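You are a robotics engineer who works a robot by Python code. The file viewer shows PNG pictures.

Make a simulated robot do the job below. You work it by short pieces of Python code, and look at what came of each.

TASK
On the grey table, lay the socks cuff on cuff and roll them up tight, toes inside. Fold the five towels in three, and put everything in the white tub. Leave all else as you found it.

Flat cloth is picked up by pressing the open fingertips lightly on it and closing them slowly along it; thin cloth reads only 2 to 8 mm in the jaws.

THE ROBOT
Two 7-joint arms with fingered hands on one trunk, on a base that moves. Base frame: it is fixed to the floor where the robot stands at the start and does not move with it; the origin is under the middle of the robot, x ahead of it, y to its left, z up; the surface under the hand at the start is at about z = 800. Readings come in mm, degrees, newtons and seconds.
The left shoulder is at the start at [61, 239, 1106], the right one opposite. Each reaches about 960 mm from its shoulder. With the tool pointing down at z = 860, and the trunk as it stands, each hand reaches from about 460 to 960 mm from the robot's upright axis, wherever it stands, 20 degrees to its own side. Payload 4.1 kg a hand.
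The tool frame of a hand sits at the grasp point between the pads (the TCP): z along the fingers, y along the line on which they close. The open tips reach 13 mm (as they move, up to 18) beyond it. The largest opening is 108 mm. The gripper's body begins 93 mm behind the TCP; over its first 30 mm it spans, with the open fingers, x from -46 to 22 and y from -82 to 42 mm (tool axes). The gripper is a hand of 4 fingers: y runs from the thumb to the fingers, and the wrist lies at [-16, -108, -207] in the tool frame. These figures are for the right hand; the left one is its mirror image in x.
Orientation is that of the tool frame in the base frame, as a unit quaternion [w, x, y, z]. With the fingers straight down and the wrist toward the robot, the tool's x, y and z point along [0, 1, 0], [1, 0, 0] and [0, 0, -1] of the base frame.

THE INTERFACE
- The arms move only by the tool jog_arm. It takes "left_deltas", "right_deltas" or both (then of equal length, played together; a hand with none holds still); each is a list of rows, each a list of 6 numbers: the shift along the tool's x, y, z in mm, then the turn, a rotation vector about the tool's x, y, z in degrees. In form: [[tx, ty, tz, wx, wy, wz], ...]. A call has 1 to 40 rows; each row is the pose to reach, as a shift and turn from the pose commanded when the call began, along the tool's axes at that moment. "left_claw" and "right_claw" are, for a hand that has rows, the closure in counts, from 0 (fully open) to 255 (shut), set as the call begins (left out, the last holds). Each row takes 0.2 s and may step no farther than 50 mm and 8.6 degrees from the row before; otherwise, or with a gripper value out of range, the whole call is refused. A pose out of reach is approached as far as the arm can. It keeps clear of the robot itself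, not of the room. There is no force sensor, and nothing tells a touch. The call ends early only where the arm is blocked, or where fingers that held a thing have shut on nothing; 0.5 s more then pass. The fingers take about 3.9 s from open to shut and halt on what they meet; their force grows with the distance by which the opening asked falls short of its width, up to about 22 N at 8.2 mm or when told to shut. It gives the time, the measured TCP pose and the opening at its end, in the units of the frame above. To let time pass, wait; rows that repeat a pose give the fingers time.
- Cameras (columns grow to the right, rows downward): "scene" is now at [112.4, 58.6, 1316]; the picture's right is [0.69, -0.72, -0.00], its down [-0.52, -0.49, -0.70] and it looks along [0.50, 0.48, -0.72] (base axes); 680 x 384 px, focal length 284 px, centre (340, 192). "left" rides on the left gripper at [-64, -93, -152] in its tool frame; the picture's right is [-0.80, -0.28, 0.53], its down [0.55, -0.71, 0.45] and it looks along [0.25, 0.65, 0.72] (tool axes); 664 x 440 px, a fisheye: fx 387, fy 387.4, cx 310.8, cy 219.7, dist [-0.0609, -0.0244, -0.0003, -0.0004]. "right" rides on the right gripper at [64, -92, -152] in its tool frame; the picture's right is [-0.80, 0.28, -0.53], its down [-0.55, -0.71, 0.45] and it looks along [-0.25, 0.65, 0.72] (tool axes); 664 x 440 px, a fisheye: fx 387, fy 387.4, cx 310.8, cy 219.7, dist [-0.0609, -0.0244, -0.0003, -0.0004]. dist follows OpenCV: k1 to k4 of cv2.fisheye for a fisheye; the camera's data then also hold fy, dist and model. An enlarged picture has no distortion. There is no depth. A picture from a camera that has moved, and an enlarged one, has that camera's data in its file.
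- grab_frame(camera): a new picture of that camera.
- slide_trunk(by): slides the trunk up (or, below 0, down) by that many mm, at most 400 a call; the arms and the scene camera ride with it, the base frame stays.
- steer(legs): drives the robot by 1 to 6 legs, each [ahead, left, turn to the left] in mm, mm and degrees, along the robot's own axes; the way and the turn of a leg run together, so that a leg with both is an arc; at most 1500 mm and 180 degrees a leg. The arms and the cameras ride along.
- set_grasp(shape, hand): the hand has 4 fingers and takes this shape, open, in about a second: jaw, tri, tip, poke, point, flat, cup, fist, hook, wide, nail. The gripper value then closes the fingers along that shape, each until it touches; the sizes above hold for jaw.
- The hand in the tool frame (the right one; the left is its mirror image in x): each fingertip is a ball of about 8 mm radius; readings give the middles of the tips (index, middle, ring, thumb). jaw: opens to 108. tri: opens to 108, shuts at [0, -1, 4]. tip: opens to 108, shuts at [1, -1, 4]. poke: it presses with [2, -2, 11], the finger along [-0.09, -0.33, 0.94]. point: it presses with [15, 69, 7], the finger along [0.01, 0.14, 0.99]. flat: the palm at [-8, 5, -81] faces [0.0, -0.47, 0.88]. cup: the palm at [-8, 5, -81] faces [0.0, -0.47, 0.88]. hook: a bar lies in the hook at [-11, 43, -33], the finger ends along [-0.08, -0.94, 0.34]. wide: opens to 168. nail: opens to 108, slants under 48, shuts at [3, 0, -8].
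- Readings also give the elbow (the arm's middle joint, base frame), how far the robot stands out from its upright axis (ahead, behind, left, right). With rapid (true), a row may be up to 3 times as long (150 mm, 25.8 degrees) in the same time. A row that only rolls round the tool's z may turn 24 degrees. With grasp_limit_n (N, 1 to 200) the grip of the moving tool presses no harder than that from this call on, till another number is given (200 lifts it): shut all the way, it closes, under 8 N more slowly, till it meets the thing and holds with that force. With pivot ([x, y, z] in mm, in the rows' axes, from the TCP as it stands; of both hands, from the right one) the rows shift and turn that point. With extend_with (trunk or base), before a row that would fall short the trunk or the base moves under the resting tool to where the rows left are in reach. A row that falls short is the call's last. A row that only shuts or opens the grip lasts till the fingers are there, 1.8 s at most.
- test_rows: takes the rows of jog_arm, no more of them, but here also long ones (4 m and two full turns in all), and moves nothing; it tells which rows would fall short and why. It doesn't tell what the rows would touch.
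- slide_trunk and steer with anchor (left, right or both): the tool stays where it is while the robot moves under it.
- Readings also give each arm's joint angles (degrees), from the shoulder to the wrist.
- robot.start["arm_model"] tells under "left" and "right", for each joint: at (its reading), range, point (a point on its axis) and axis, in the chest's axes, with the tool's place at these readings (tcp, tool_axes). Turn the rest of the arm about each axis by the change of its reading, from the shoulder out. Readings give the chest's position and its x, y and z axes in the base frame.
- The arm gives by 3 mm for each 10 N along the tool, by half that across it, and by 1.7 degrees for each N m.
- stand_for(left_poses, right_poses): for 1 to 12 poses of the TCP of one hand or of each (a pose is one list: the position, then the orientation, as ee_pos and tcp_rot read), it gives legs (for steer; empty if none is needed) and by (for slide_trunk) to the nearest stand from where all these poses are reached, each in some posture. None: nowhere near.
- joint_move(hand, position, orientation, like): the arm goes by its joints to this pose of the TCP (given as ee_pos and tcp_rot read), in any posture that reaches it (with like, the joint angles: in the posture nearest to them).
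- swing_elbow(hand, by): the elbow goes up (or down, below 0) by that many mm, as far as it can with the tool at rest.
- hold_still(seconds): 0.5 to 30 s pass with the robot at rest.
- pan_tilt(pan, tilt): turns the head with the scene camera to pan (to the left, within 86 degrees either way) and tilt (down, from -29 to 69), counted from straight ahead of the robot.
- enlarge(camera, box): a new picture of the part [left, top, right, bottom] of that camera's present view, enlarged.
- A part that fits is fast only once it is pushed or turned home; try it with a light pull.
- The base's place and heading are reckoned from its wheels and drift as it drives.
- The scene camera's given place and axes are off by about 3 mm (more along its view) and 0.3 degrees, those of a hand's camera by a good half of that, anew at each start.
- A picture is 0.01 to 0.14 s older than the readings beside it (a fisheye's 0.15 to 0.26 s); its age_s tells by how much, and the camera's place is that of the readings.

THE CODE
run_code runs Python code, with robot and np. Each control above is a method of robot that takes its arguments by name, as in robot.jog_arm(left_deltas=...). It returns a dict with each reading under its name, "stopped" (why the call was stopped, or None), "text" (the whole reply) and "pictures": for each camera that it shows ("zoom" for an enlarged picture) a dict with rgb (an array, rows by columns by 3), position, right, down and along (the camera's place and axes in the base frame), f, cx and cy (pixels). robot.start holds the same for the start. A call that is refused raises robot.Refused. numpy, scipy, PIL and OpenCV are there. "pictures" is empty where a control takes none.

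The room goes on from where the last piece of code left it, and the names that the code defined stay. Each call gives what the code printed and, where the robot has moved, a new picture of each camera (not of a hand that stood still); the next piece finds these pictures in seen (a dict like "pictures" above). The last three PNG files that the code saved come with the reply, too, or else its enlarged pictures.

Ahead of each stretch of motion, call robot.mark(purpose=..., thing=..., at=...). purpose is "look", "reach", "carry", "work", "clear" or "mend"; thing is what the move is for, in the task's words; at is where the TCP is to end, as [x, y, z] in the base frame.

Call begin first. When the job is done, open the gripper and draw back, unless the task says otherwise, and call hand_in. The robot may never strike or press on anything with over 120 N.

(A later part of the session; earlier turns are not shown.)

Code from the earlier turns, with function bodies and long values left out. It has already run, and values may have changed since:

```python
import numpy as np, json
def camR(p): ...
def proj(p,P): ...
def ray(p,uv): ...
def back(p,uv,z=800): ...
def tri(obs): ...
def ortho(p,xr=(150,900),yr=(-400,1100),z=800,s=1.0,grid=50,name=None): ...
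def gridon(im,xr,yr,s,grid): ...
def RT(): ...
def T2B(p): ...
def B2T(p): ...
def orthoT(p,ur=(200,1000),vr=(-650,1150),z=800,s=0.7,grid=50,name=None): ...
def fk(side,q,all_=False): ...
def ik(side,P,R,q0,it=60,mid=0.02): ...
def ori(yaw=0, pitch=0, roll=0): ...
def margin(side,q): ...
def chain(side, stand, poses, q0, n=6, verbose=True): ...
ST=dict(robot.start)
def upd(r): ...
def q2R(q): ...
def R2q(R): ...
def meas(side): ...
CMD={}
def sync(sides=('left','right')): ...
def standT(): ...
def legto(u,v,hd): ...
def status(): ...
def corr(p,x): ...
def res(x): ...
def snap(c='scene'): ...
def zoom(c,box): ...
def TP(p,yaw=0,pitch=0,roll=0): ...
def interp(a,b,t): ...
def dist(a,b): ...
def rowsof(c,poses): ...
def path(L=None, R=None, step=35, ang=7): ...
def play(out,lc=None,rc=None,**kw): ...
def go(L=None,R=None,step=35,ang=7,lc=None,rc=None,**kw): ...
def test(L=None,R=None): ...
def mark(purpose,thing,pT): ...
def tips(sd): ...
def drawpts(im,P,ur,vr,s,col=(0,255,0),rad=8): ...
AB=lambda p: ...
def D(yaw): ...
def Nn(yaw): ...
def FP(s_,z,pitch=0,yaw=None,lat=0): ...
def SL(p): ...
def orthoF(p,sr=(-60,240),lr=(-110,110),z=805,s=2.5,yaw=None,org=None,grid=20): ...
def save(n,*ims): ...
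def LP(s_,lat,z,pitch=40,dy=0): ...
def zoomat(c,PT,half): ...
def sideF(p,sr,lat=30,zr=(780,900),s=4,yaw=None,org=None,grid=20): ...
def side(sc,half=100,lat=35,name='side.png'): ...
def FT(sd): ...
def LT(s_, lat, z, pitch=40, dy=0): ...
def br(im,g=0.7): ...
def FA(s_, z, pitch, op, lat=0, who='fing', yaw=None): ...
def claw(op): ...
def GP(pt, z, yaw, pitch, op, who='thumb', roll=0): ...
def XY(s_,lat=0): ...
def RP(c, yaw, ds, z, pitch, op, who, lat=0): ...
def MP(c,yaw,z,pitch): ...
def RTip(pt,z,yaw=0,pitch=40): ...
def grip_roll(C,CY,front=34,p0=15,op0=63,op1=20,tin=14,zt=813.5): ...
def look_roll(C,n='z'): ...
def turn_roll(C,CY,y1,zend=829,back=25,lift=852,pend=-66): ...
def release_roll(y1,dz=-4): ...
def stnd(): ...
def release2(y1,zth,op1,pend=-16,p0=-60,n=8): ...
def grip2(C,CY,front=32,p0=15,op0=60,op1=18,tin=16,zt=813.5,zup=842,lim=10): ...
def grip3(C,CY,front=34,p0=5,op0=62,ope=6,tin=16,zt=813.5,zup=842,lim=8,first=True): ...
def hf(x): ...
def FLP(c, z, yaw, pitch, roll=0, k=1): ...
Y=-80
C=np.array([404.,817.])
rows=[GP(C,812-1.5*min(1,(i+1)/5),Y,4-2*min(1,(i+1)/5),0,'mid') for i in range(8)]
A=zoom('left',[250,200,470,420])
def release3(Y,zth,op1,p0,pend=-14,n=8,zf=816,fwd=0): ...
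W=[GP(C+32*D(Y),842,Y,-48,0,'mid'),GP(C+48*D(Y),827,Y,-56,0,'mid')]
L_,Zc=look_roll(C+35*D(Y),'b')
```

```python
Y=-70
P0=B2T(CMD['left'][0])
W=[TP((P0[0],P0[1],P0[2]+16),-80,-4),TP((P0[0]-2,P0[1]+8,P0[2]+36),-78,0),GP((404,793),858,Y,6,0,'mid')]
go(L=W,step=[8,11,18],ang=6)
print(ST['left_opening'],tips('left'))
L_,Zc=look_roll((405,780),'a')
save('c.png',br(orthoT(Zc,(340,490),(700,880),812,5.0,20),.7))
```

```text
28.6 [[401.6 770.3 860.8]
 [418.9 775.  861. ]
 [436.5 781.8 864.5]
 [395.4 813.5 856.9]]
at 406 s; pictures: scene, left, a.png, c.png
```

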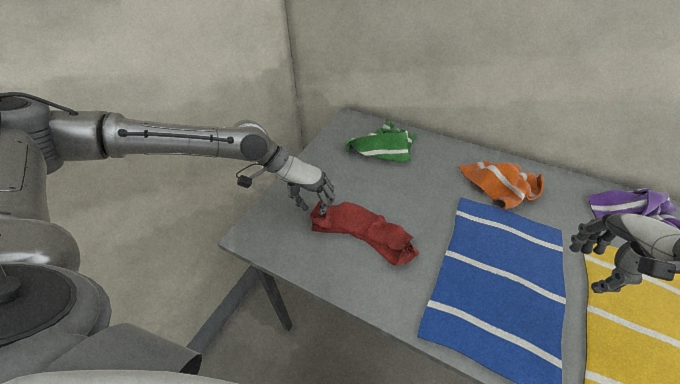

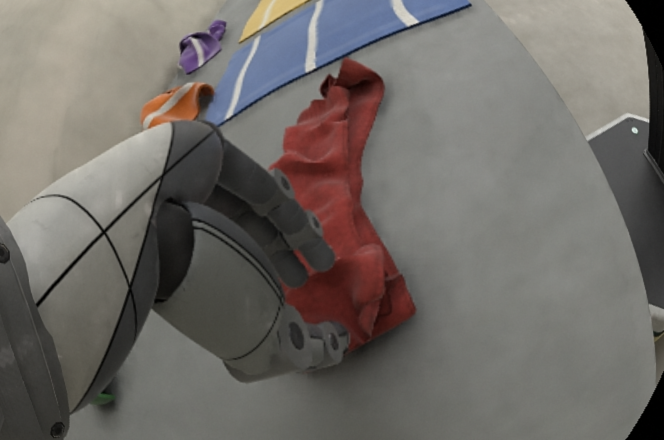

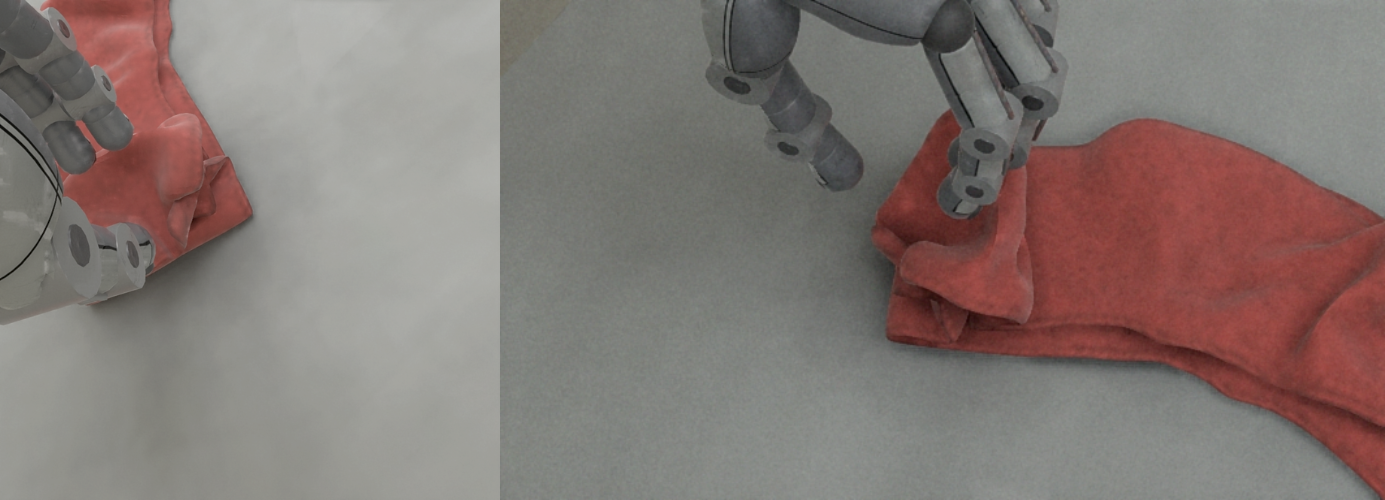

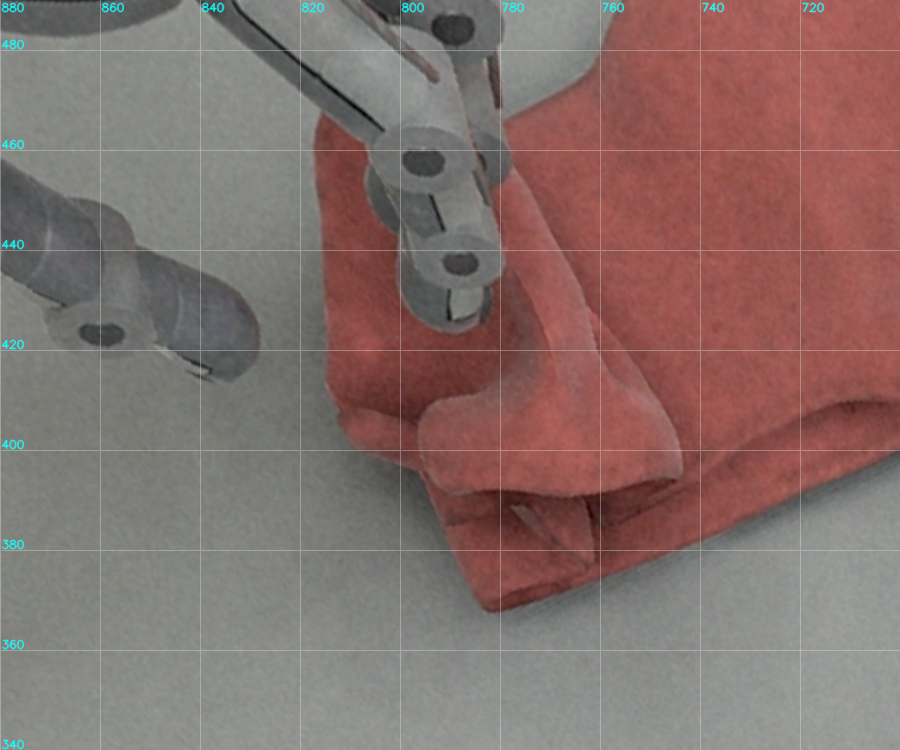

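```python
def grip4(B,Y,op0,ope=4,zt=808.5,zf=819,pmax=28,lim=10,land=13,tin=5,pre=()):
    # B: middle of the roll's back edge; thumb behind on the table, fingers in front just above the tail
    B=np.array(B,float)
    def pit(op): return min(pmax,2+np.degrees(np.arcsin(min(1,(zf-zt)/(op+16)))))
    W=list(pre)+[GP(B-land*D(Y),zt+26,Y,pit(op0),op0,'thumb'),GP(B-land*D(Y),zt,Y,pit(op0),op0,'thumb')]
    go(L=W,step=[16]*len(pre)+[9,10],ang=6.5,lc=claw(op0))
    n=int(np.ceil((op0-ope)/5.6)); rows=[]
    for i in range(n):
        op=max(ope,op0-5.6*(i+0.5)); rows.append(GP(B-(land-(land-tin)*min(1,(i+1)/3))*D(Y),zt,Y,pit(op),op,'thumb'))
    play({'left':rows+[rows[-1]]*2},lc=255,grasp_limit_n=lim)
    print('open',ST['left_opening'],tips('left'),B2T(meas('left')[0])-B2T(CMD['left'][0]))
Y=-68; B=np.array([404.,801.])
test(L=[GP(B,808.5,Y,28,4,'thumb')])
o=chain('left',stnd(),[((404,801,812),ori(Y,28,0)),((410,780,830),ori(Y,-62,0))],ST['left_joint angles'])
mark('work','roll the socks, toes inside',(406,797,812))
grip4(B,Y,50)
L_,Zc=look_roll((405,790),'a')
```

```text
every row is in reach
left fingertips at the last pose, as now bent (base frame): [[178.0, 854.0, 824.0], [192.0, 864.0, 824.0], [205.0, 877.0, 828.0], [161.0, 890.0, 804.0]]
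l [404 801 812] q [ 31.  65. -49.  97. 136. -42. -83.] err 0 0 marg 28 elbow [  50. 1065. 1094.]
l [410 780 830] q [  80.   37. -104.   99.   82.  -82.    3.] err 0 0 marg 33 elbow [ 297.  893. 1208.]
open 0.0 [[398.1 786.1 817.7]
 [414.7 793.3 817.3]
 [430.6 805.4 820.1]
 [399.4 806.9 809.9]] [-1.3 -1.6  3.5]
at 410 s; pictures: scene, left, a.png
```

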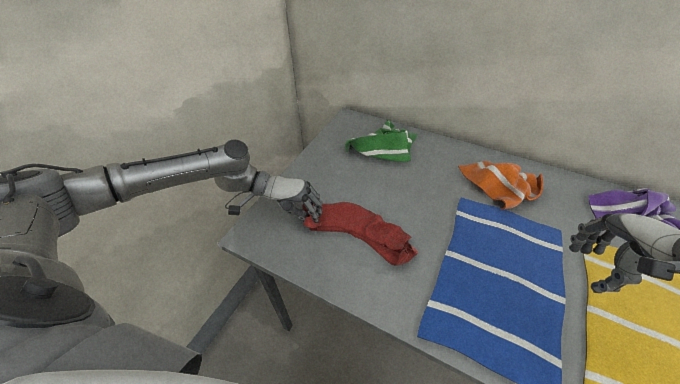

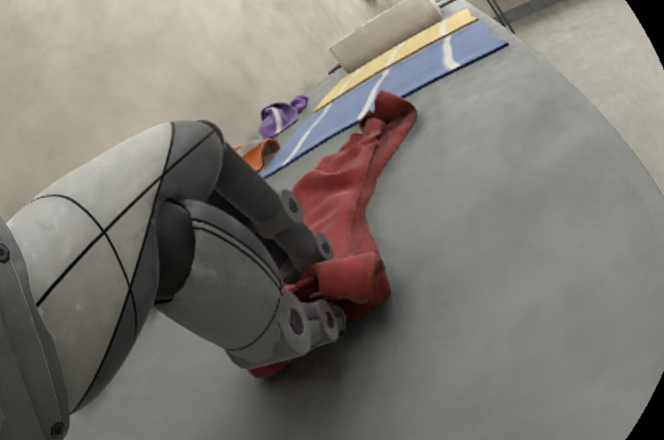

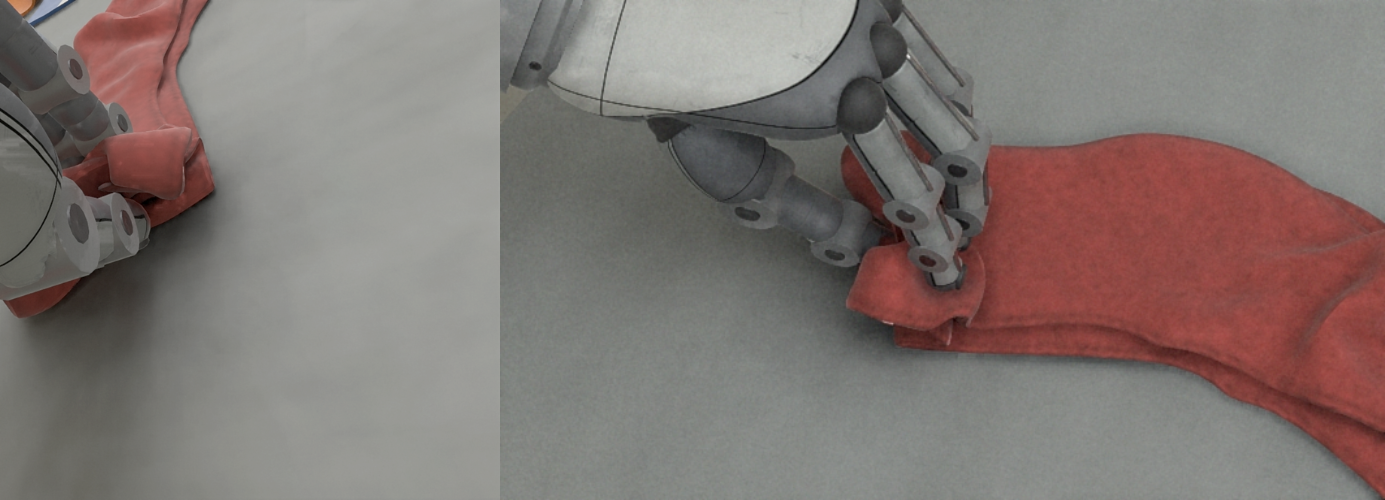

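```python
C=np.array([406.,797.])
W=[GP(C,826,Y,16,0,'mid'),GP(C+6*D(Y),842,Y-2,-22,0,'mid'),GP(C+18*D(Y),840,Y-5,-58,0,'mid')]
go(L=W,step=10,ang=6.8)
print(ST['left_opening'],tips('left'))
L_,Zc=look_roll(C,'a')
```

```text
0.0 [[404.2 775.1 837.7]
 [420.3 781.  836.5]
 [440.5 783.9 840.5]
 [409.6 786.9 853.8]]
at 415 s; pictures: scene, left, a.png
```

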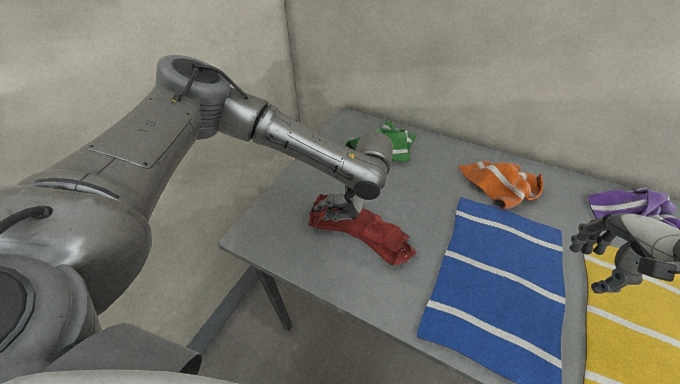

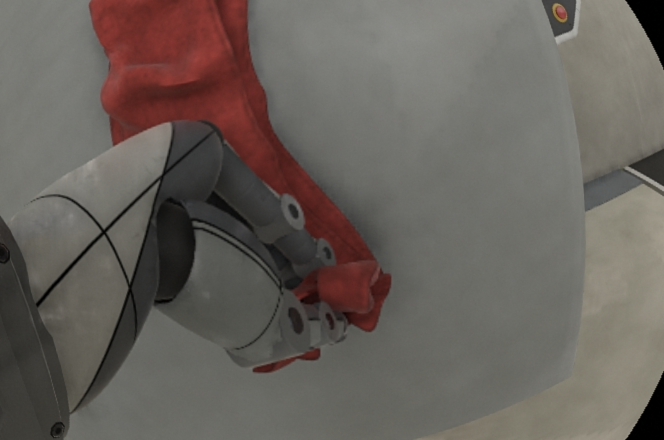

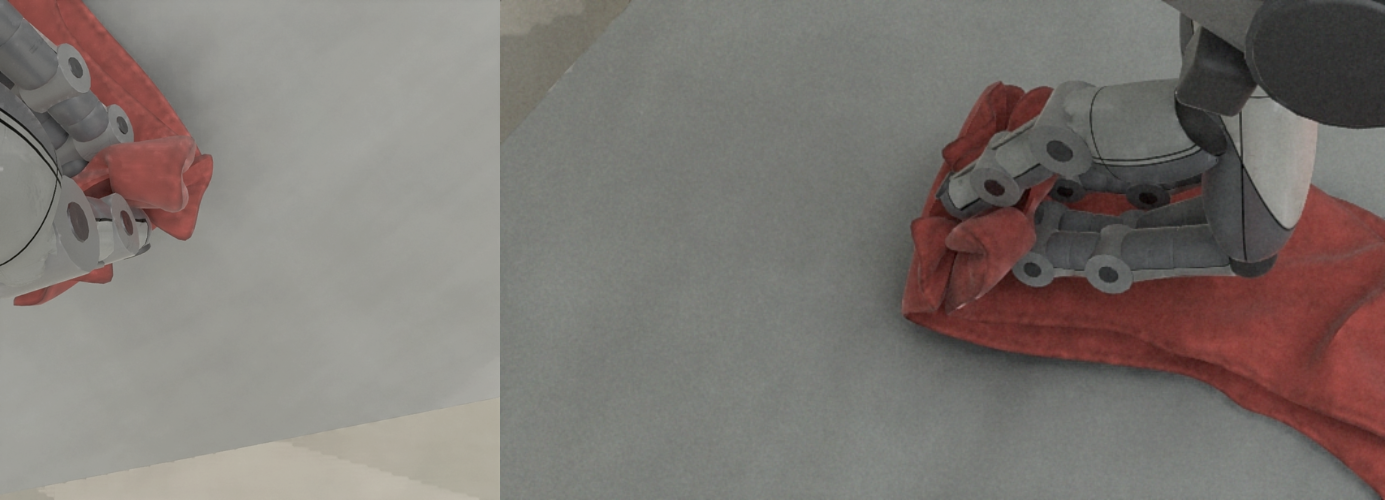

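```python
go(L=[GP(C+12*D(Y),826,Y-3,-56,0,'mid')],step=8)
release3(Y-3,823,30,-56,pend=-4,n=8,zf=817)
P0=B2T(CMD['left'][0])
W=[TP((P0[0],P0[1],P0[2]+16),Y-3,-4),TP((P0[0]-2,P0[1]+8,P0[2]+34),Y,0),GP((403,800),858,Y,6,0,'mid')]
go(L=W,step=[8,11,18],ang=6)
L_,Zc=look_roll((405,780),'a')
save('c.png',br(orthoT(Zc,(340,490),(700,880),812,5.0,20),.7))
Z=zoomat('scene',(430,700,820),220)
save('b.png',orthoT(Z,(280,600),(440,940),808,2.0,50))
```

```text
open 30.8 [[413.5 747.  820.4]
 [431.7 753.5 820.3]
 [448.3 759.7 822.4]
 [407.1 794.9 823.7]]
at 420 s; pictures: scene, left, a.png, c.png, b.png
```

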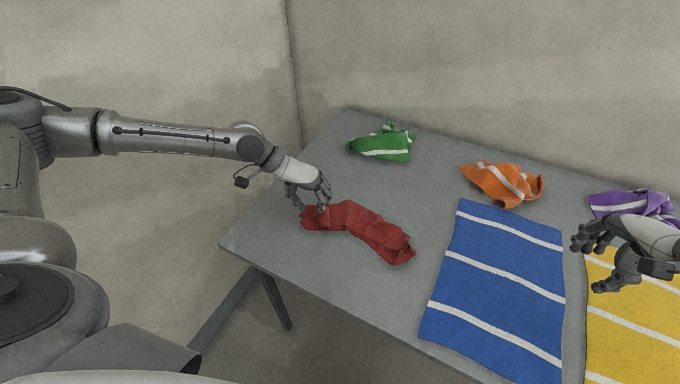

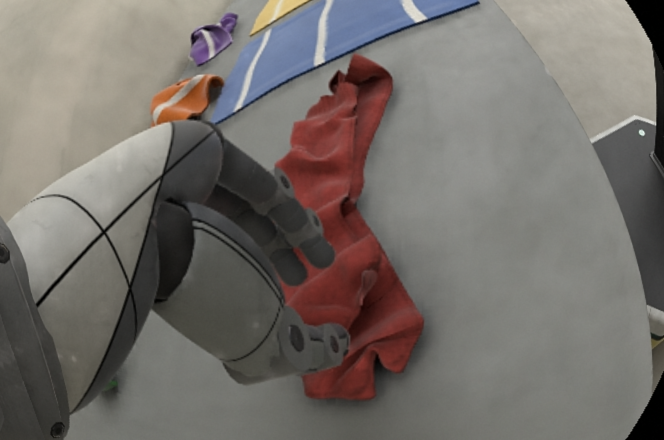

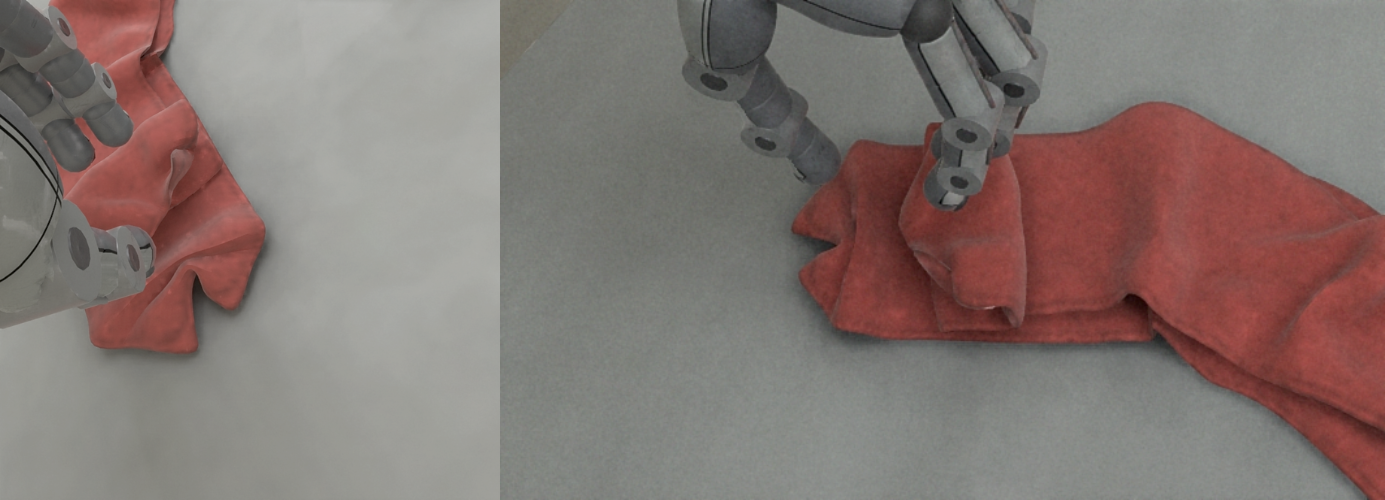

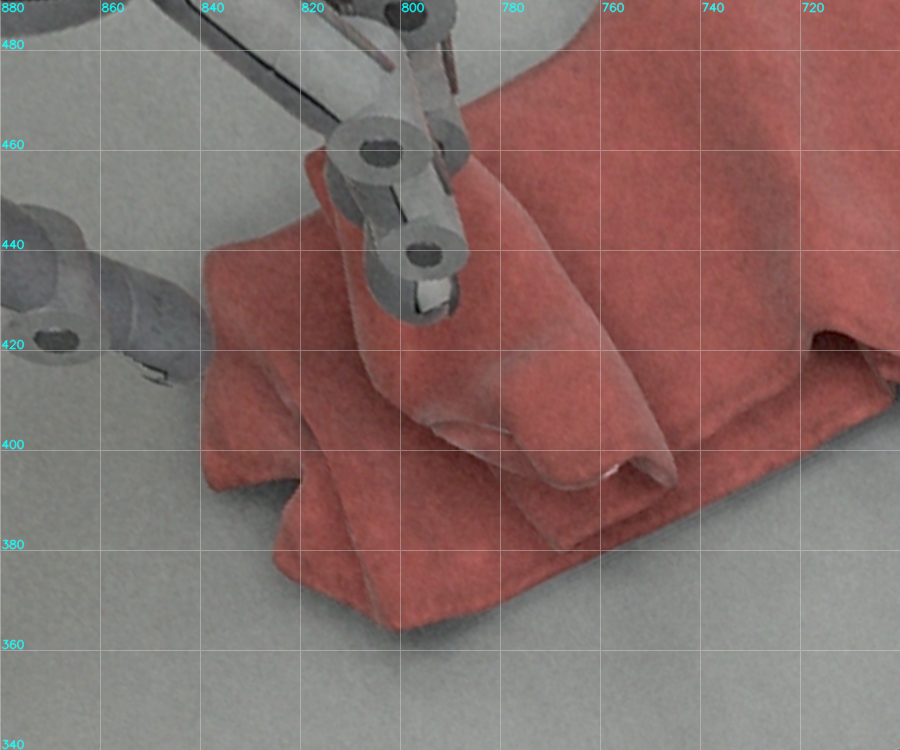

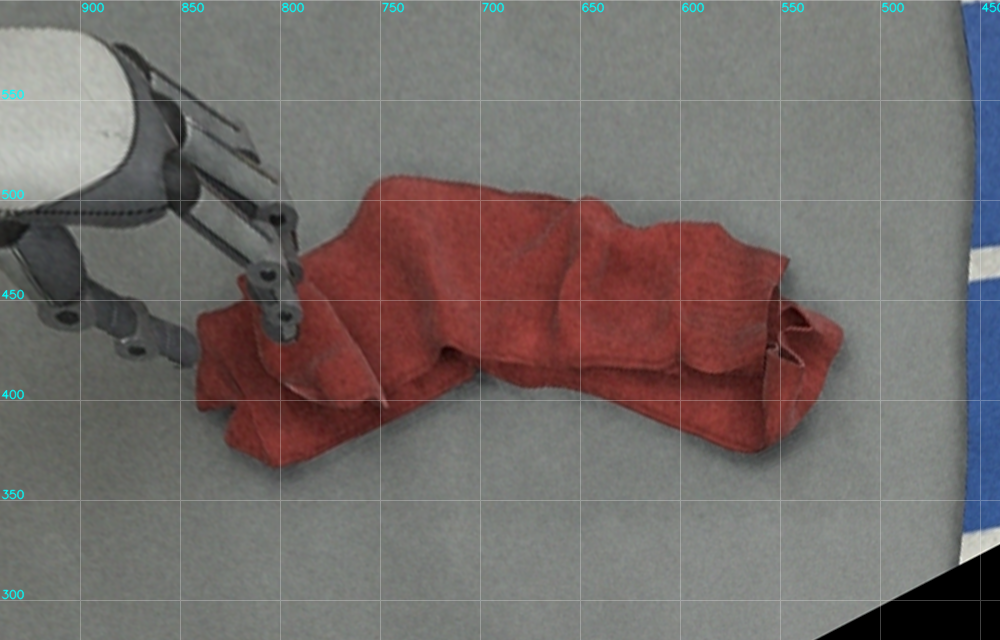

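```python
Y=-66; C=np.array([412.,789.])
mark('work','roll the socks, toes inside',(412,789,815))
go(L=[GP(C,838,Y,6,0,'mid'),GP(C,812,Y,7,0,'mid')],step=[10,9],lc=claw(22))
print(ST['left_opening'],tips('left'),B2T(meas('left')[0])-B2T(CMD['left'][0]))
play({'left':[GP(C,811,Y,6,0,'mid')]*6},lc=255,grasp_limit_n=16)
print(ST['left_opening'],tips('left'),B2T(meas('left')[0])-B2T(CMD['left'][0]))
L_,Zc=look_roll(C,'a')
go(L=[GP(C+4*D(Y),828,Y,0,0,'mid'),GP(C+16*D(Y),838,Y-2,-22,0,'mid')],step=9,ang=6.5)
L_,Zc=look_roll(C,'b')
```

```text
21.1 [[410.5 768.1 817.1]
 [426.8 775.8 816.3]
 [443.7 782.2 820.4]
 [404.  806.2 813.1]] [-1.  -0.8  2.7]
0.0 [[405.6 780.1 814.7]
 [422.8 787.  814.7]
 [436.9 797.2 819.4]
 [406.7 794.8 814. ]] [-0.4 -1.8  4.6]
at 426 s; pictures: scene, left, a.png, b.png
```

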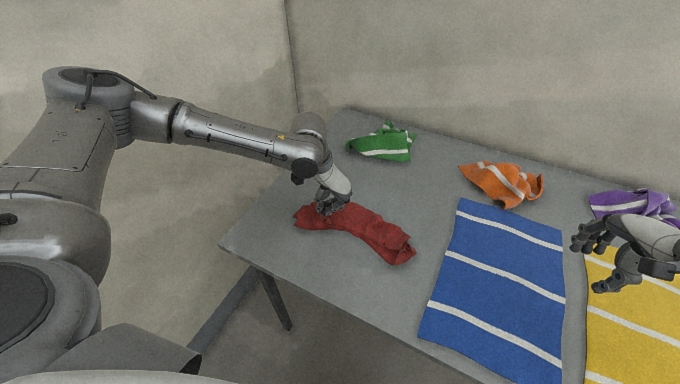

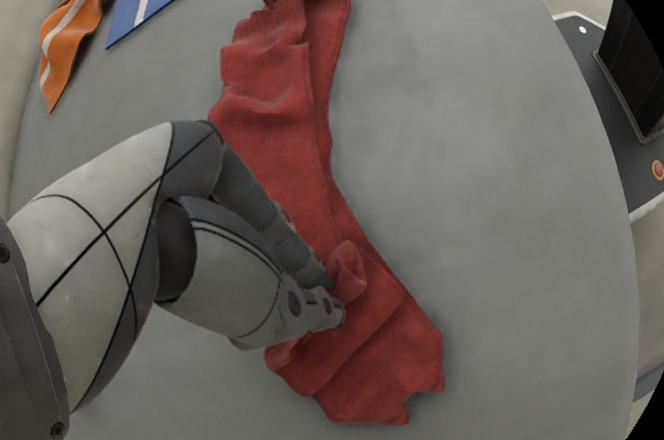

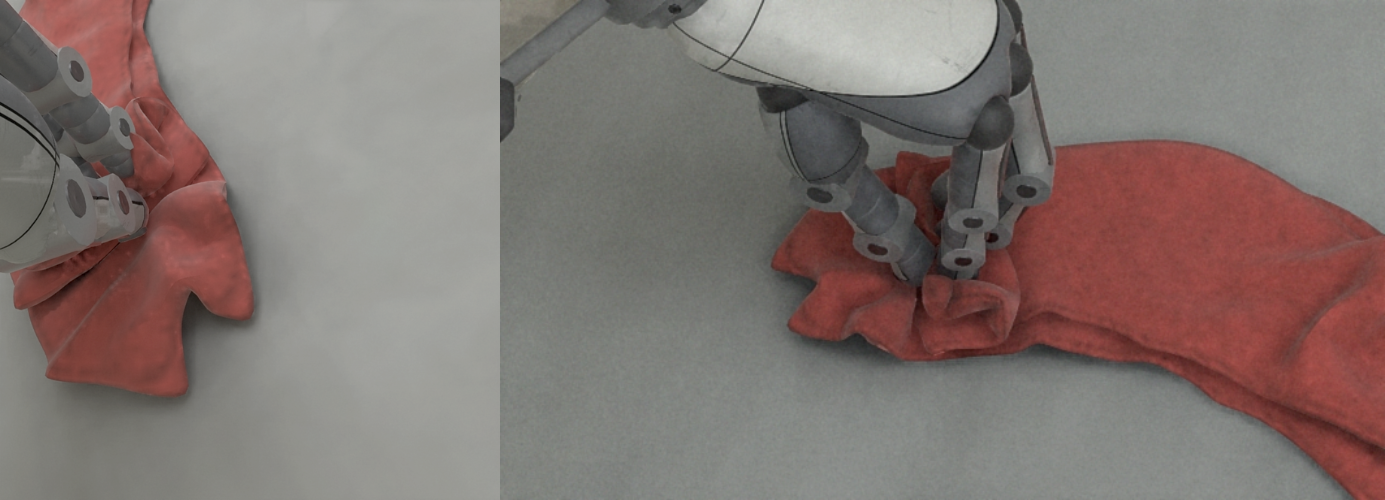

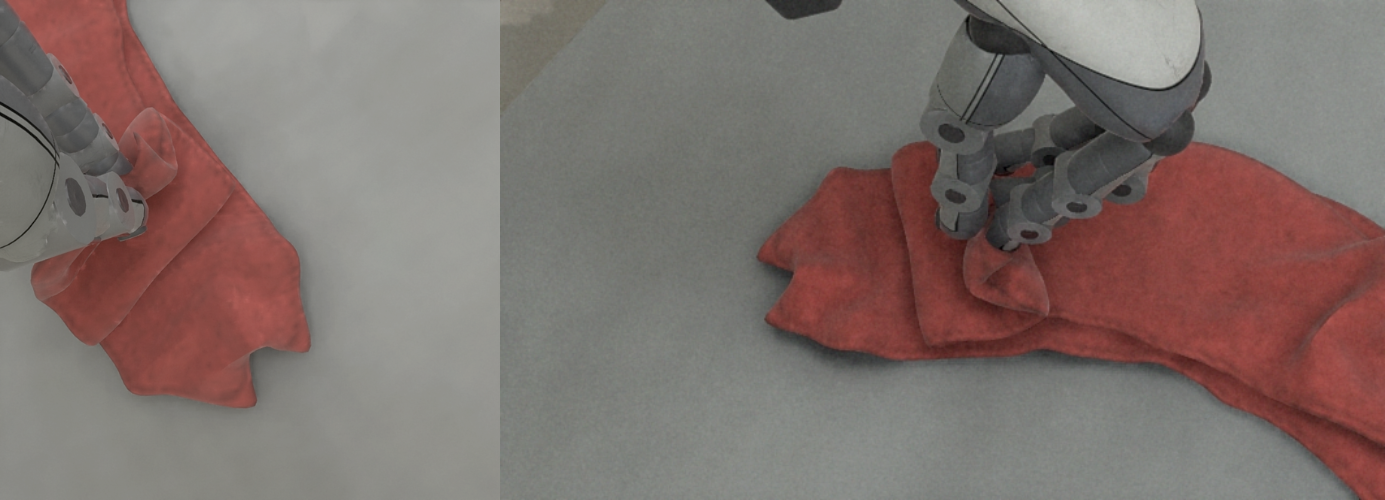

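```python
mark('mend','socks: lay the upper toe back',(392,836,826))
W=[GP(C-12*D(Y),846,Y,-10,0,'mid'),GP(C-50*D(Y),832,Y,2,0,'mid'),GP(C-58*D(Y),822,Y,2,0,'mid')]
go(L=W,step=12,ang=6.5)
f=C-58*D(Y)+8*D(Y)
rows=[GP(f,z,Y,2,5.6*(i+0.5),'fing') for i,z in enumerate([821,821,823,828,836,846,854])]
rows+=[GP(C-30*D(Y)+ (i-1)*4*D(Y),856,Y,3,0,'mid') for i in range(3)]
play({'left':rows},lc=claw(52))
print(ST['left_opening'],tips('left'))
L_,Zc=look_roll((400,810),'a')
save('c.png',br(orthoT(Zc,(330,490),(720,900),808,5.0,20),.7))
```

```text
51.1 [[405.1 778.3 858.1]
 [422.8 785.5 858.7]
 [439.1 792.9 861.5]
 [388.4 844.5 854.9]]
at 430 s; pictures: scene, left, a.png, c.png
```

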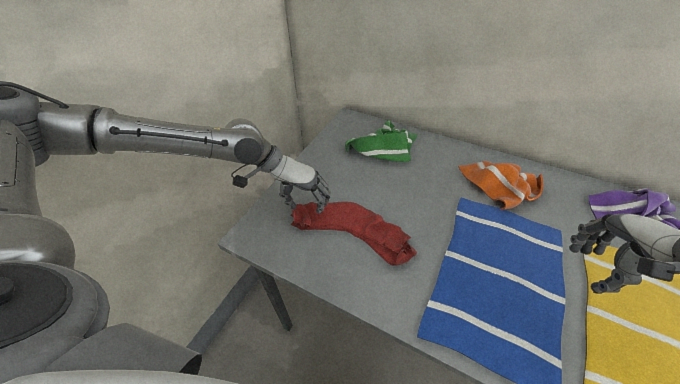

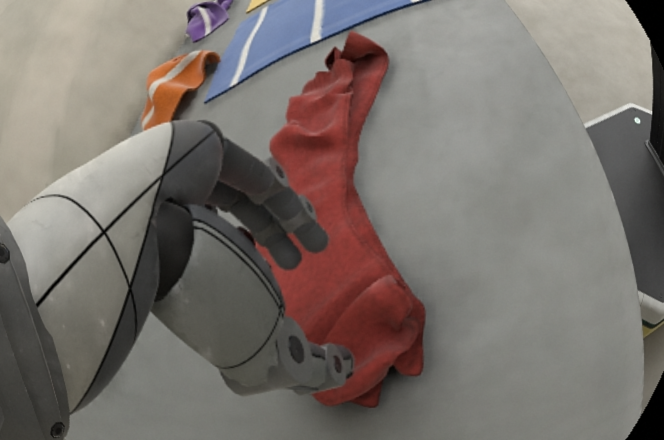

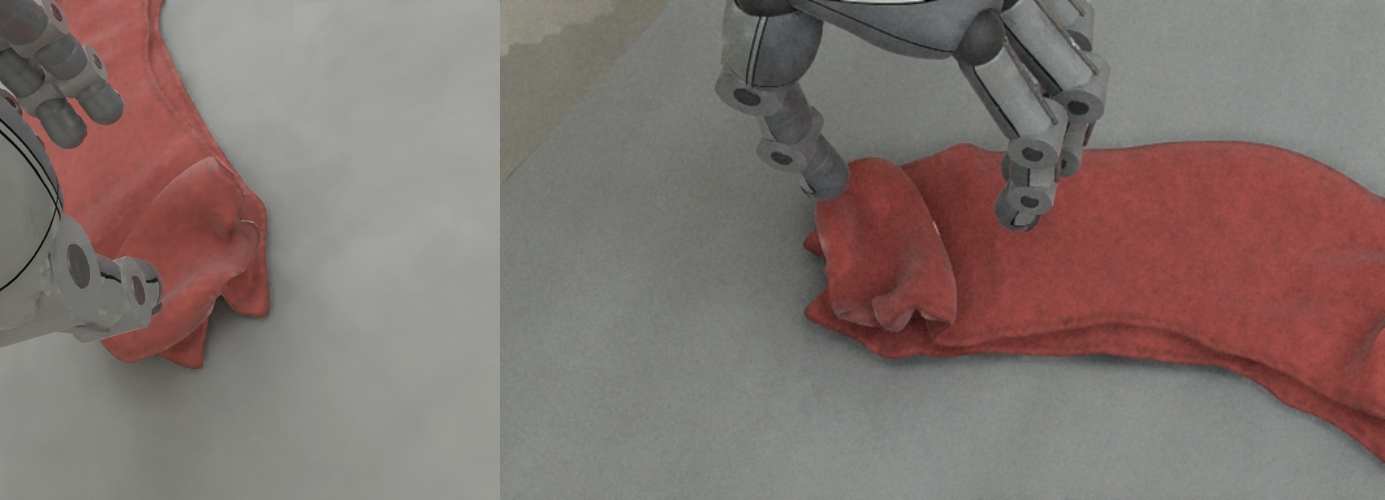

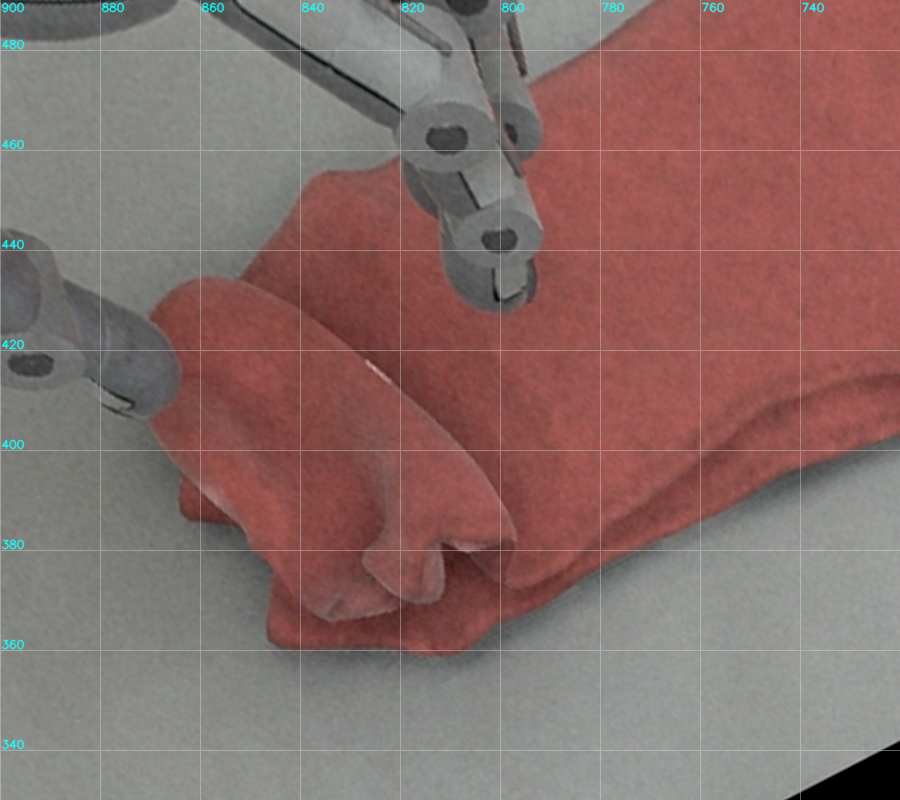

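```python
Y=-61; C=np.array([396.,819.])
mark('work','roll the socks, toes inside',(396,819,815))
go(L=[GP(C,838,Y,1,0,'mid'),GP(C,811.5,Y,1,0,'mid')],step=[10,9],lc=claw(44))
print(ST['left_opening'],tips('left'),B2T(meas('left')[0])-B2T(CMD['left'][0]))
play({'left':[GP(C,810.5,Y,2,0,'mid')]*9},lc=255,grasp_limit_n=20)
print(ST['left_opening'],tips('left'),B2T(meas('left')[0])-B2T(CMD['left'][0]))
L_,Zc=look_roll(C,'a')
go(L=[GP(C+4*D(Y),830,Y,-4,0,'mid'),GP(C+20*D(Y),850,Y-3,-30,0,'mid')],step=10,ang=6.5)
L_,Zc=look_roll(C,'b')
```

```text
44.9 [[400.9 789.1 812.7]
 [417.9 797.9 813.1]
 [434.1 806.  817. ]
 [382.3 845.3 812.6]] [-0.8 -0.6  0.9]
0.0 [[388.7 811.3 812.5]
 [406.9 819.  812. ]
 [420.  831.9 815.7]
 [388.  832.8 812.9]] [-0.5 -0.4  2.5]
at 437 s; pictures: scene, left, a.png, b.png
```

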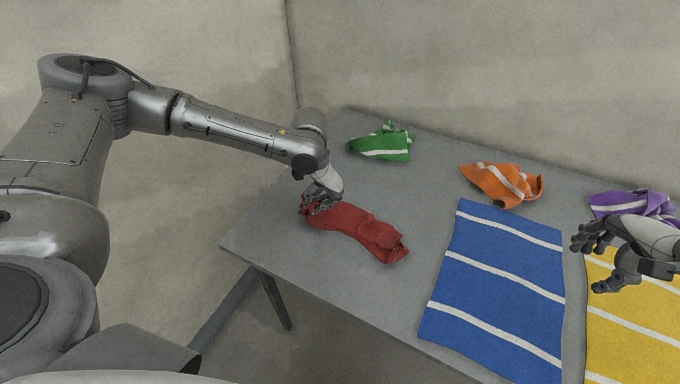

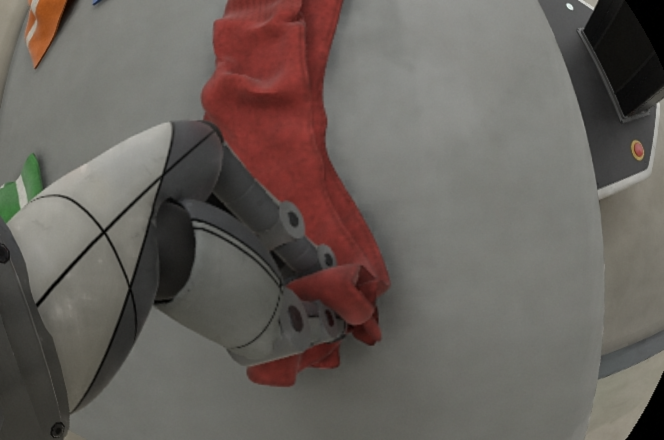

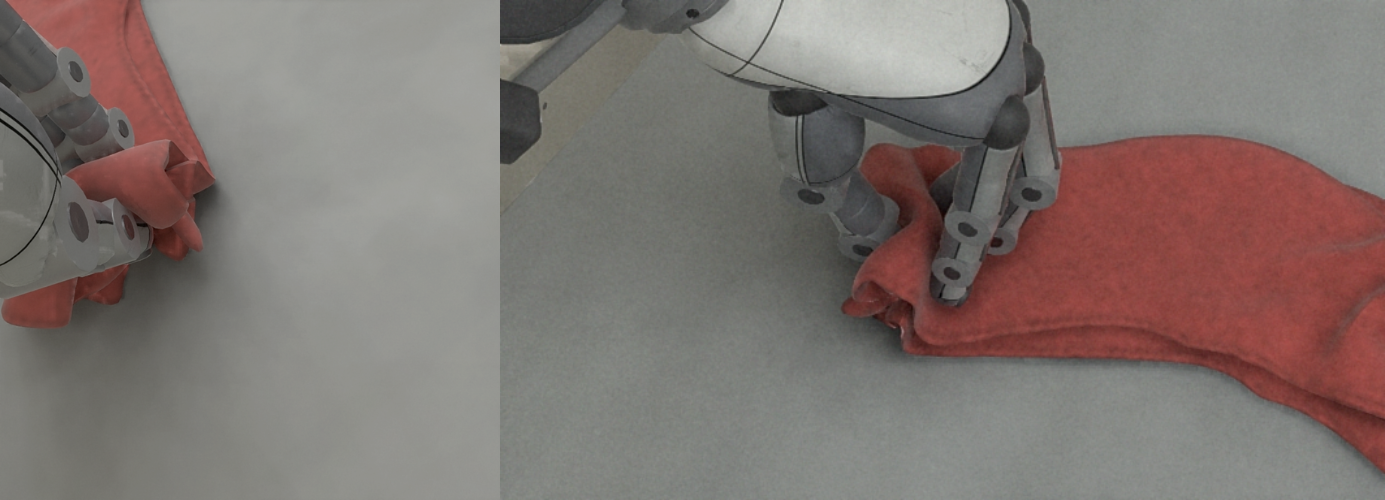

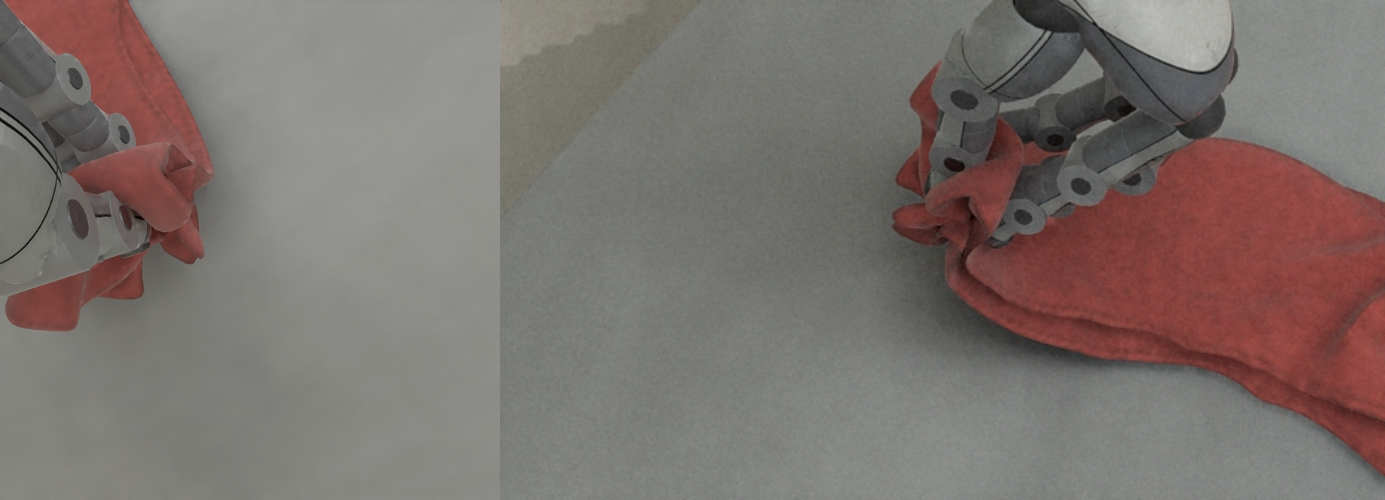

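```python
Y=-66
go(L=[GP(C+34*D(-63),844,Y,-50,0,'mid'),GP(C+44*D(-63),829,Y,-60,0,'mid')],step=10,ang=6.5)
print(tips('left'),B2T(meas('left')[0])-B2T(CMD['left'][0]))
L_,Zc=look_roll(C+35*D(Y),'a')
release3(Y,828,44,-60,pend=-6,n=9,zf=821,fwd=4)
L_,Zc=look_roll(C+35*D(Y),'b')
save('c.png',br(orthoT(Zc,(340,490),(700,880),815,5.0,20),.7))
```

```text
[[405.9 773.9 828.2]
 [423.4 779.8 825.1]
 [441.2 787.7 831.5]
 [411.9 785.6 843.1]] [-1.3 -1.3  1.3]
open 45.0 [[430.  724.2 822.4]
 [448.5 731.6 822.1]
 [465.  739.1 826.5]
 [415.7 785.2 829.6]]
at 442 s; pictures: scene, left, a.png, b.png, c.png
```

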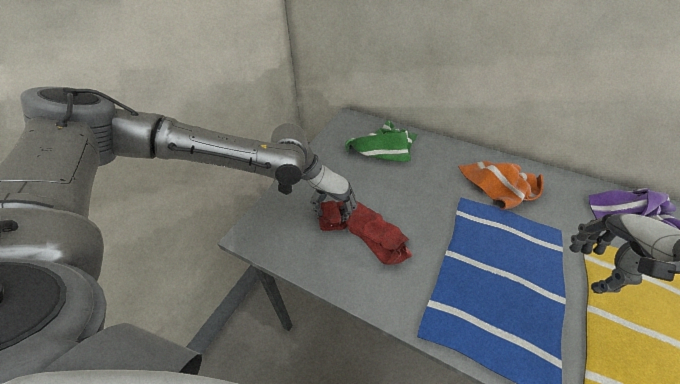

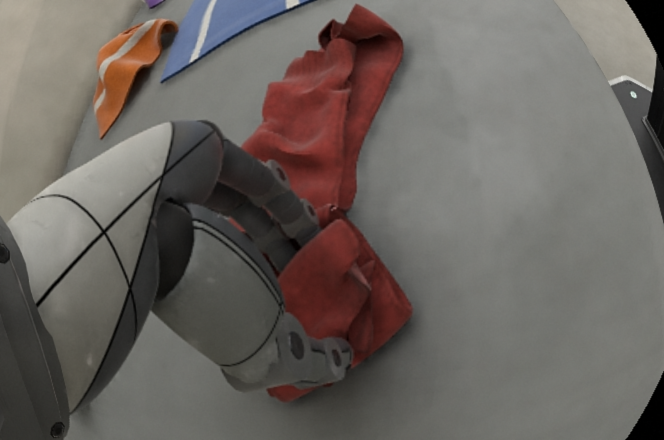

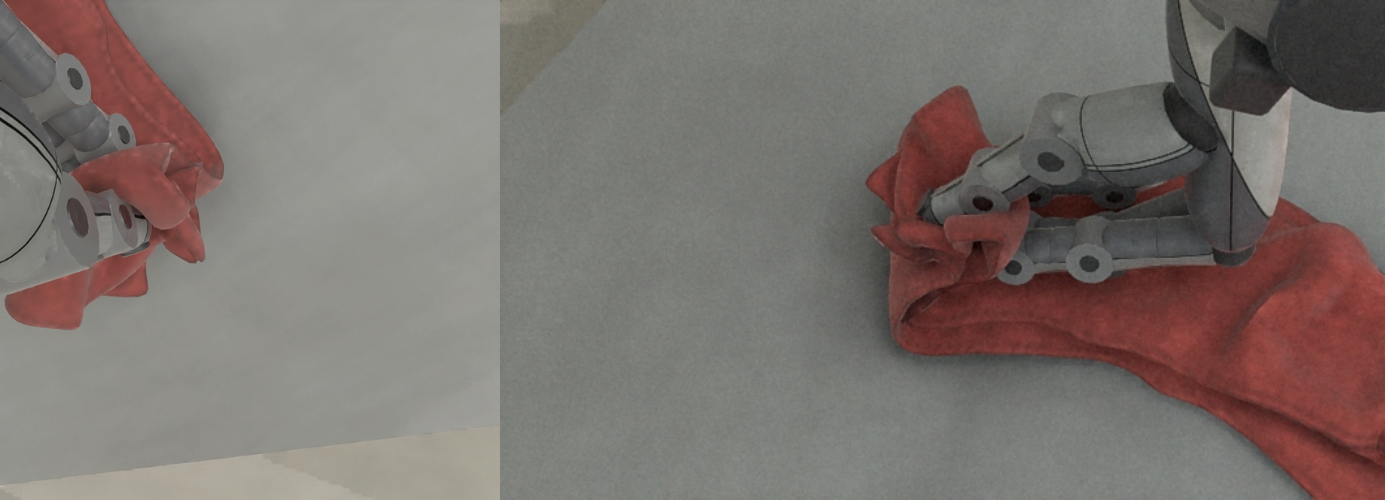

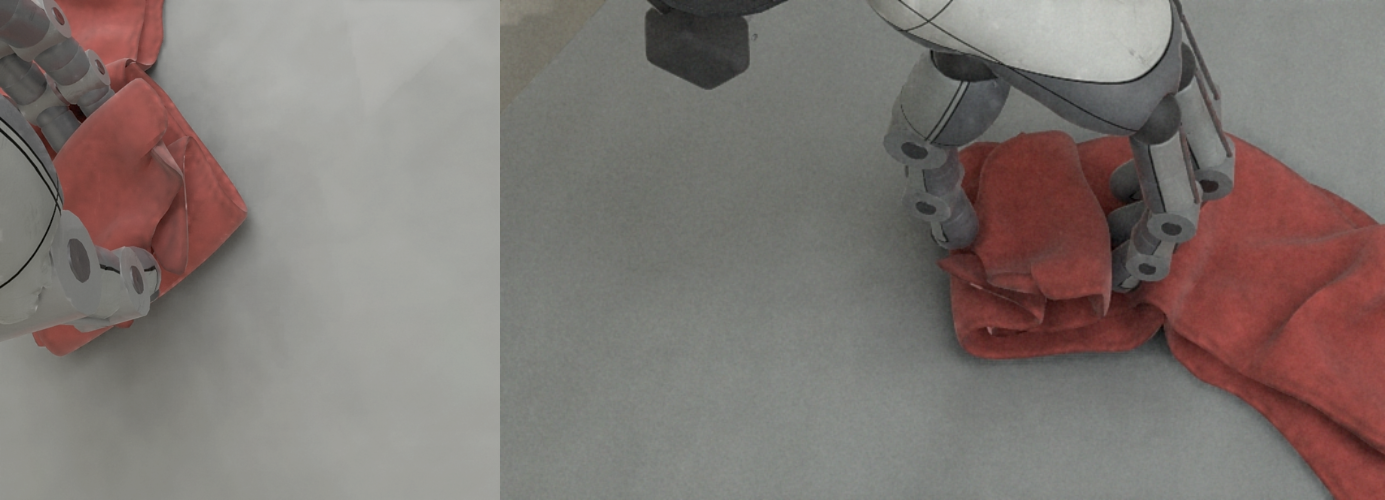

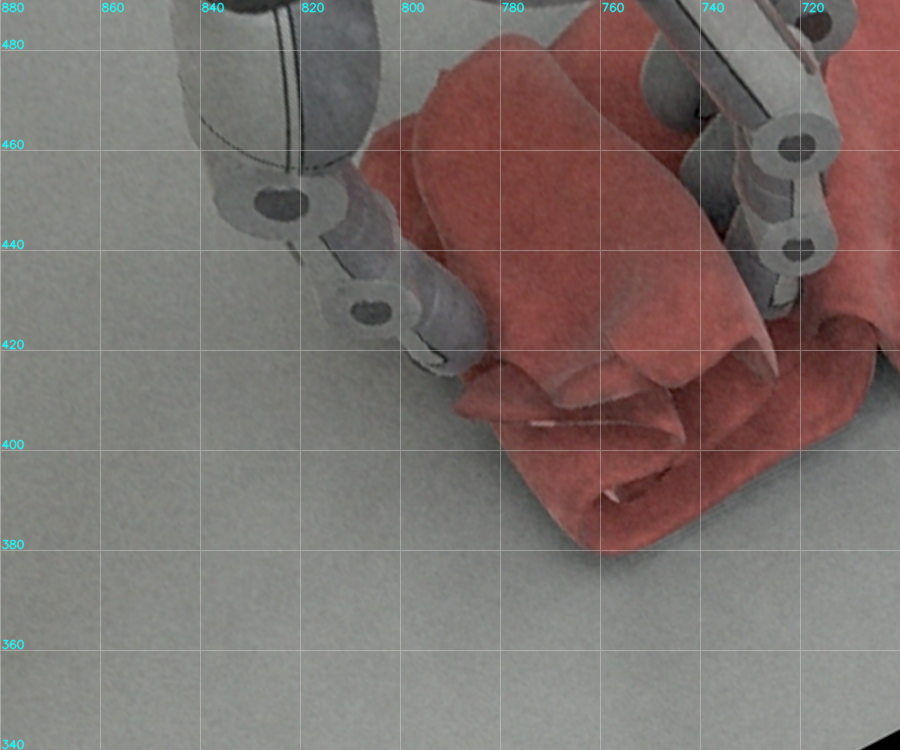

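```python
def TF(B,Y,th,fi):
    # thumb and finger tip centres as (x along Y from B, height over the table)
    dx,dz=fi[0]-th[0],fi[1]-th[1]; op=np.hypot(dx,dz)-16; p=2+np.degrees(np.arctan2(dz,dx))
    return GP(np.array(B)+th[0]*D(Y),800+th[1]-1.5,Y,p,op,'thumb'),op
def seq(B,Y,pairs,lc=None,**kw):
    play({'left':[TF(B,Y,a,b)[0] for a,b in pairs]},lc=lc,**kw)
    t=tips('left'); B=np.array(B); print('open',ST['left_opening'],'thumb',((t[3,:2]-B)@D(Y)).round(1),(t[3,2]-800).round(1),'fing',((t[:2,:2].mean(0)-B)@D(Y)).round(1),(t[:2,2].mean()-800).round(1))
B=np.array([417.,786.]); Y=-63
mark('work','roll the socks, toes inside',(430,765,835))
seq(B,Y,[((-3,33),(62,22)),((-9,30),(62,22)),((-12,22),(62,21)),((-12,14),(62,20)),((-12,9),(62,19))],lc=claw(58))
seq(B,Y,[((-10,9),(61,19)),((-7,9),(59,19)),((-3,9),(57,19)),((0,9),(55,19)),((1,10),(54,19))],lc=claw(38))
L_,Zc=look_roll(B+20*D(Y),'a')
P=np.array([54.,19.]); prs=[]
for a in np.arange(183,133,-6.5):
    prs.append((tuple(P+54*np.array([np.cos(np.radians(a)),np.sin(np.radians(a))])),tuple(P)))
seq(B,Y,prs)
L_,Zc=look_roll(B+20*D(Y),'b')
```

```text
open 57.3 thumb -11.8 10.2 fing 61.3 21.6
open 34.9 thumb 5.7 10.7 fing 52.4 19.3
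open 38.1 thumb 13.3 56.7 fing 54.8 19.9
at 449 s; pictures: scene, left, a.png, b.png
```

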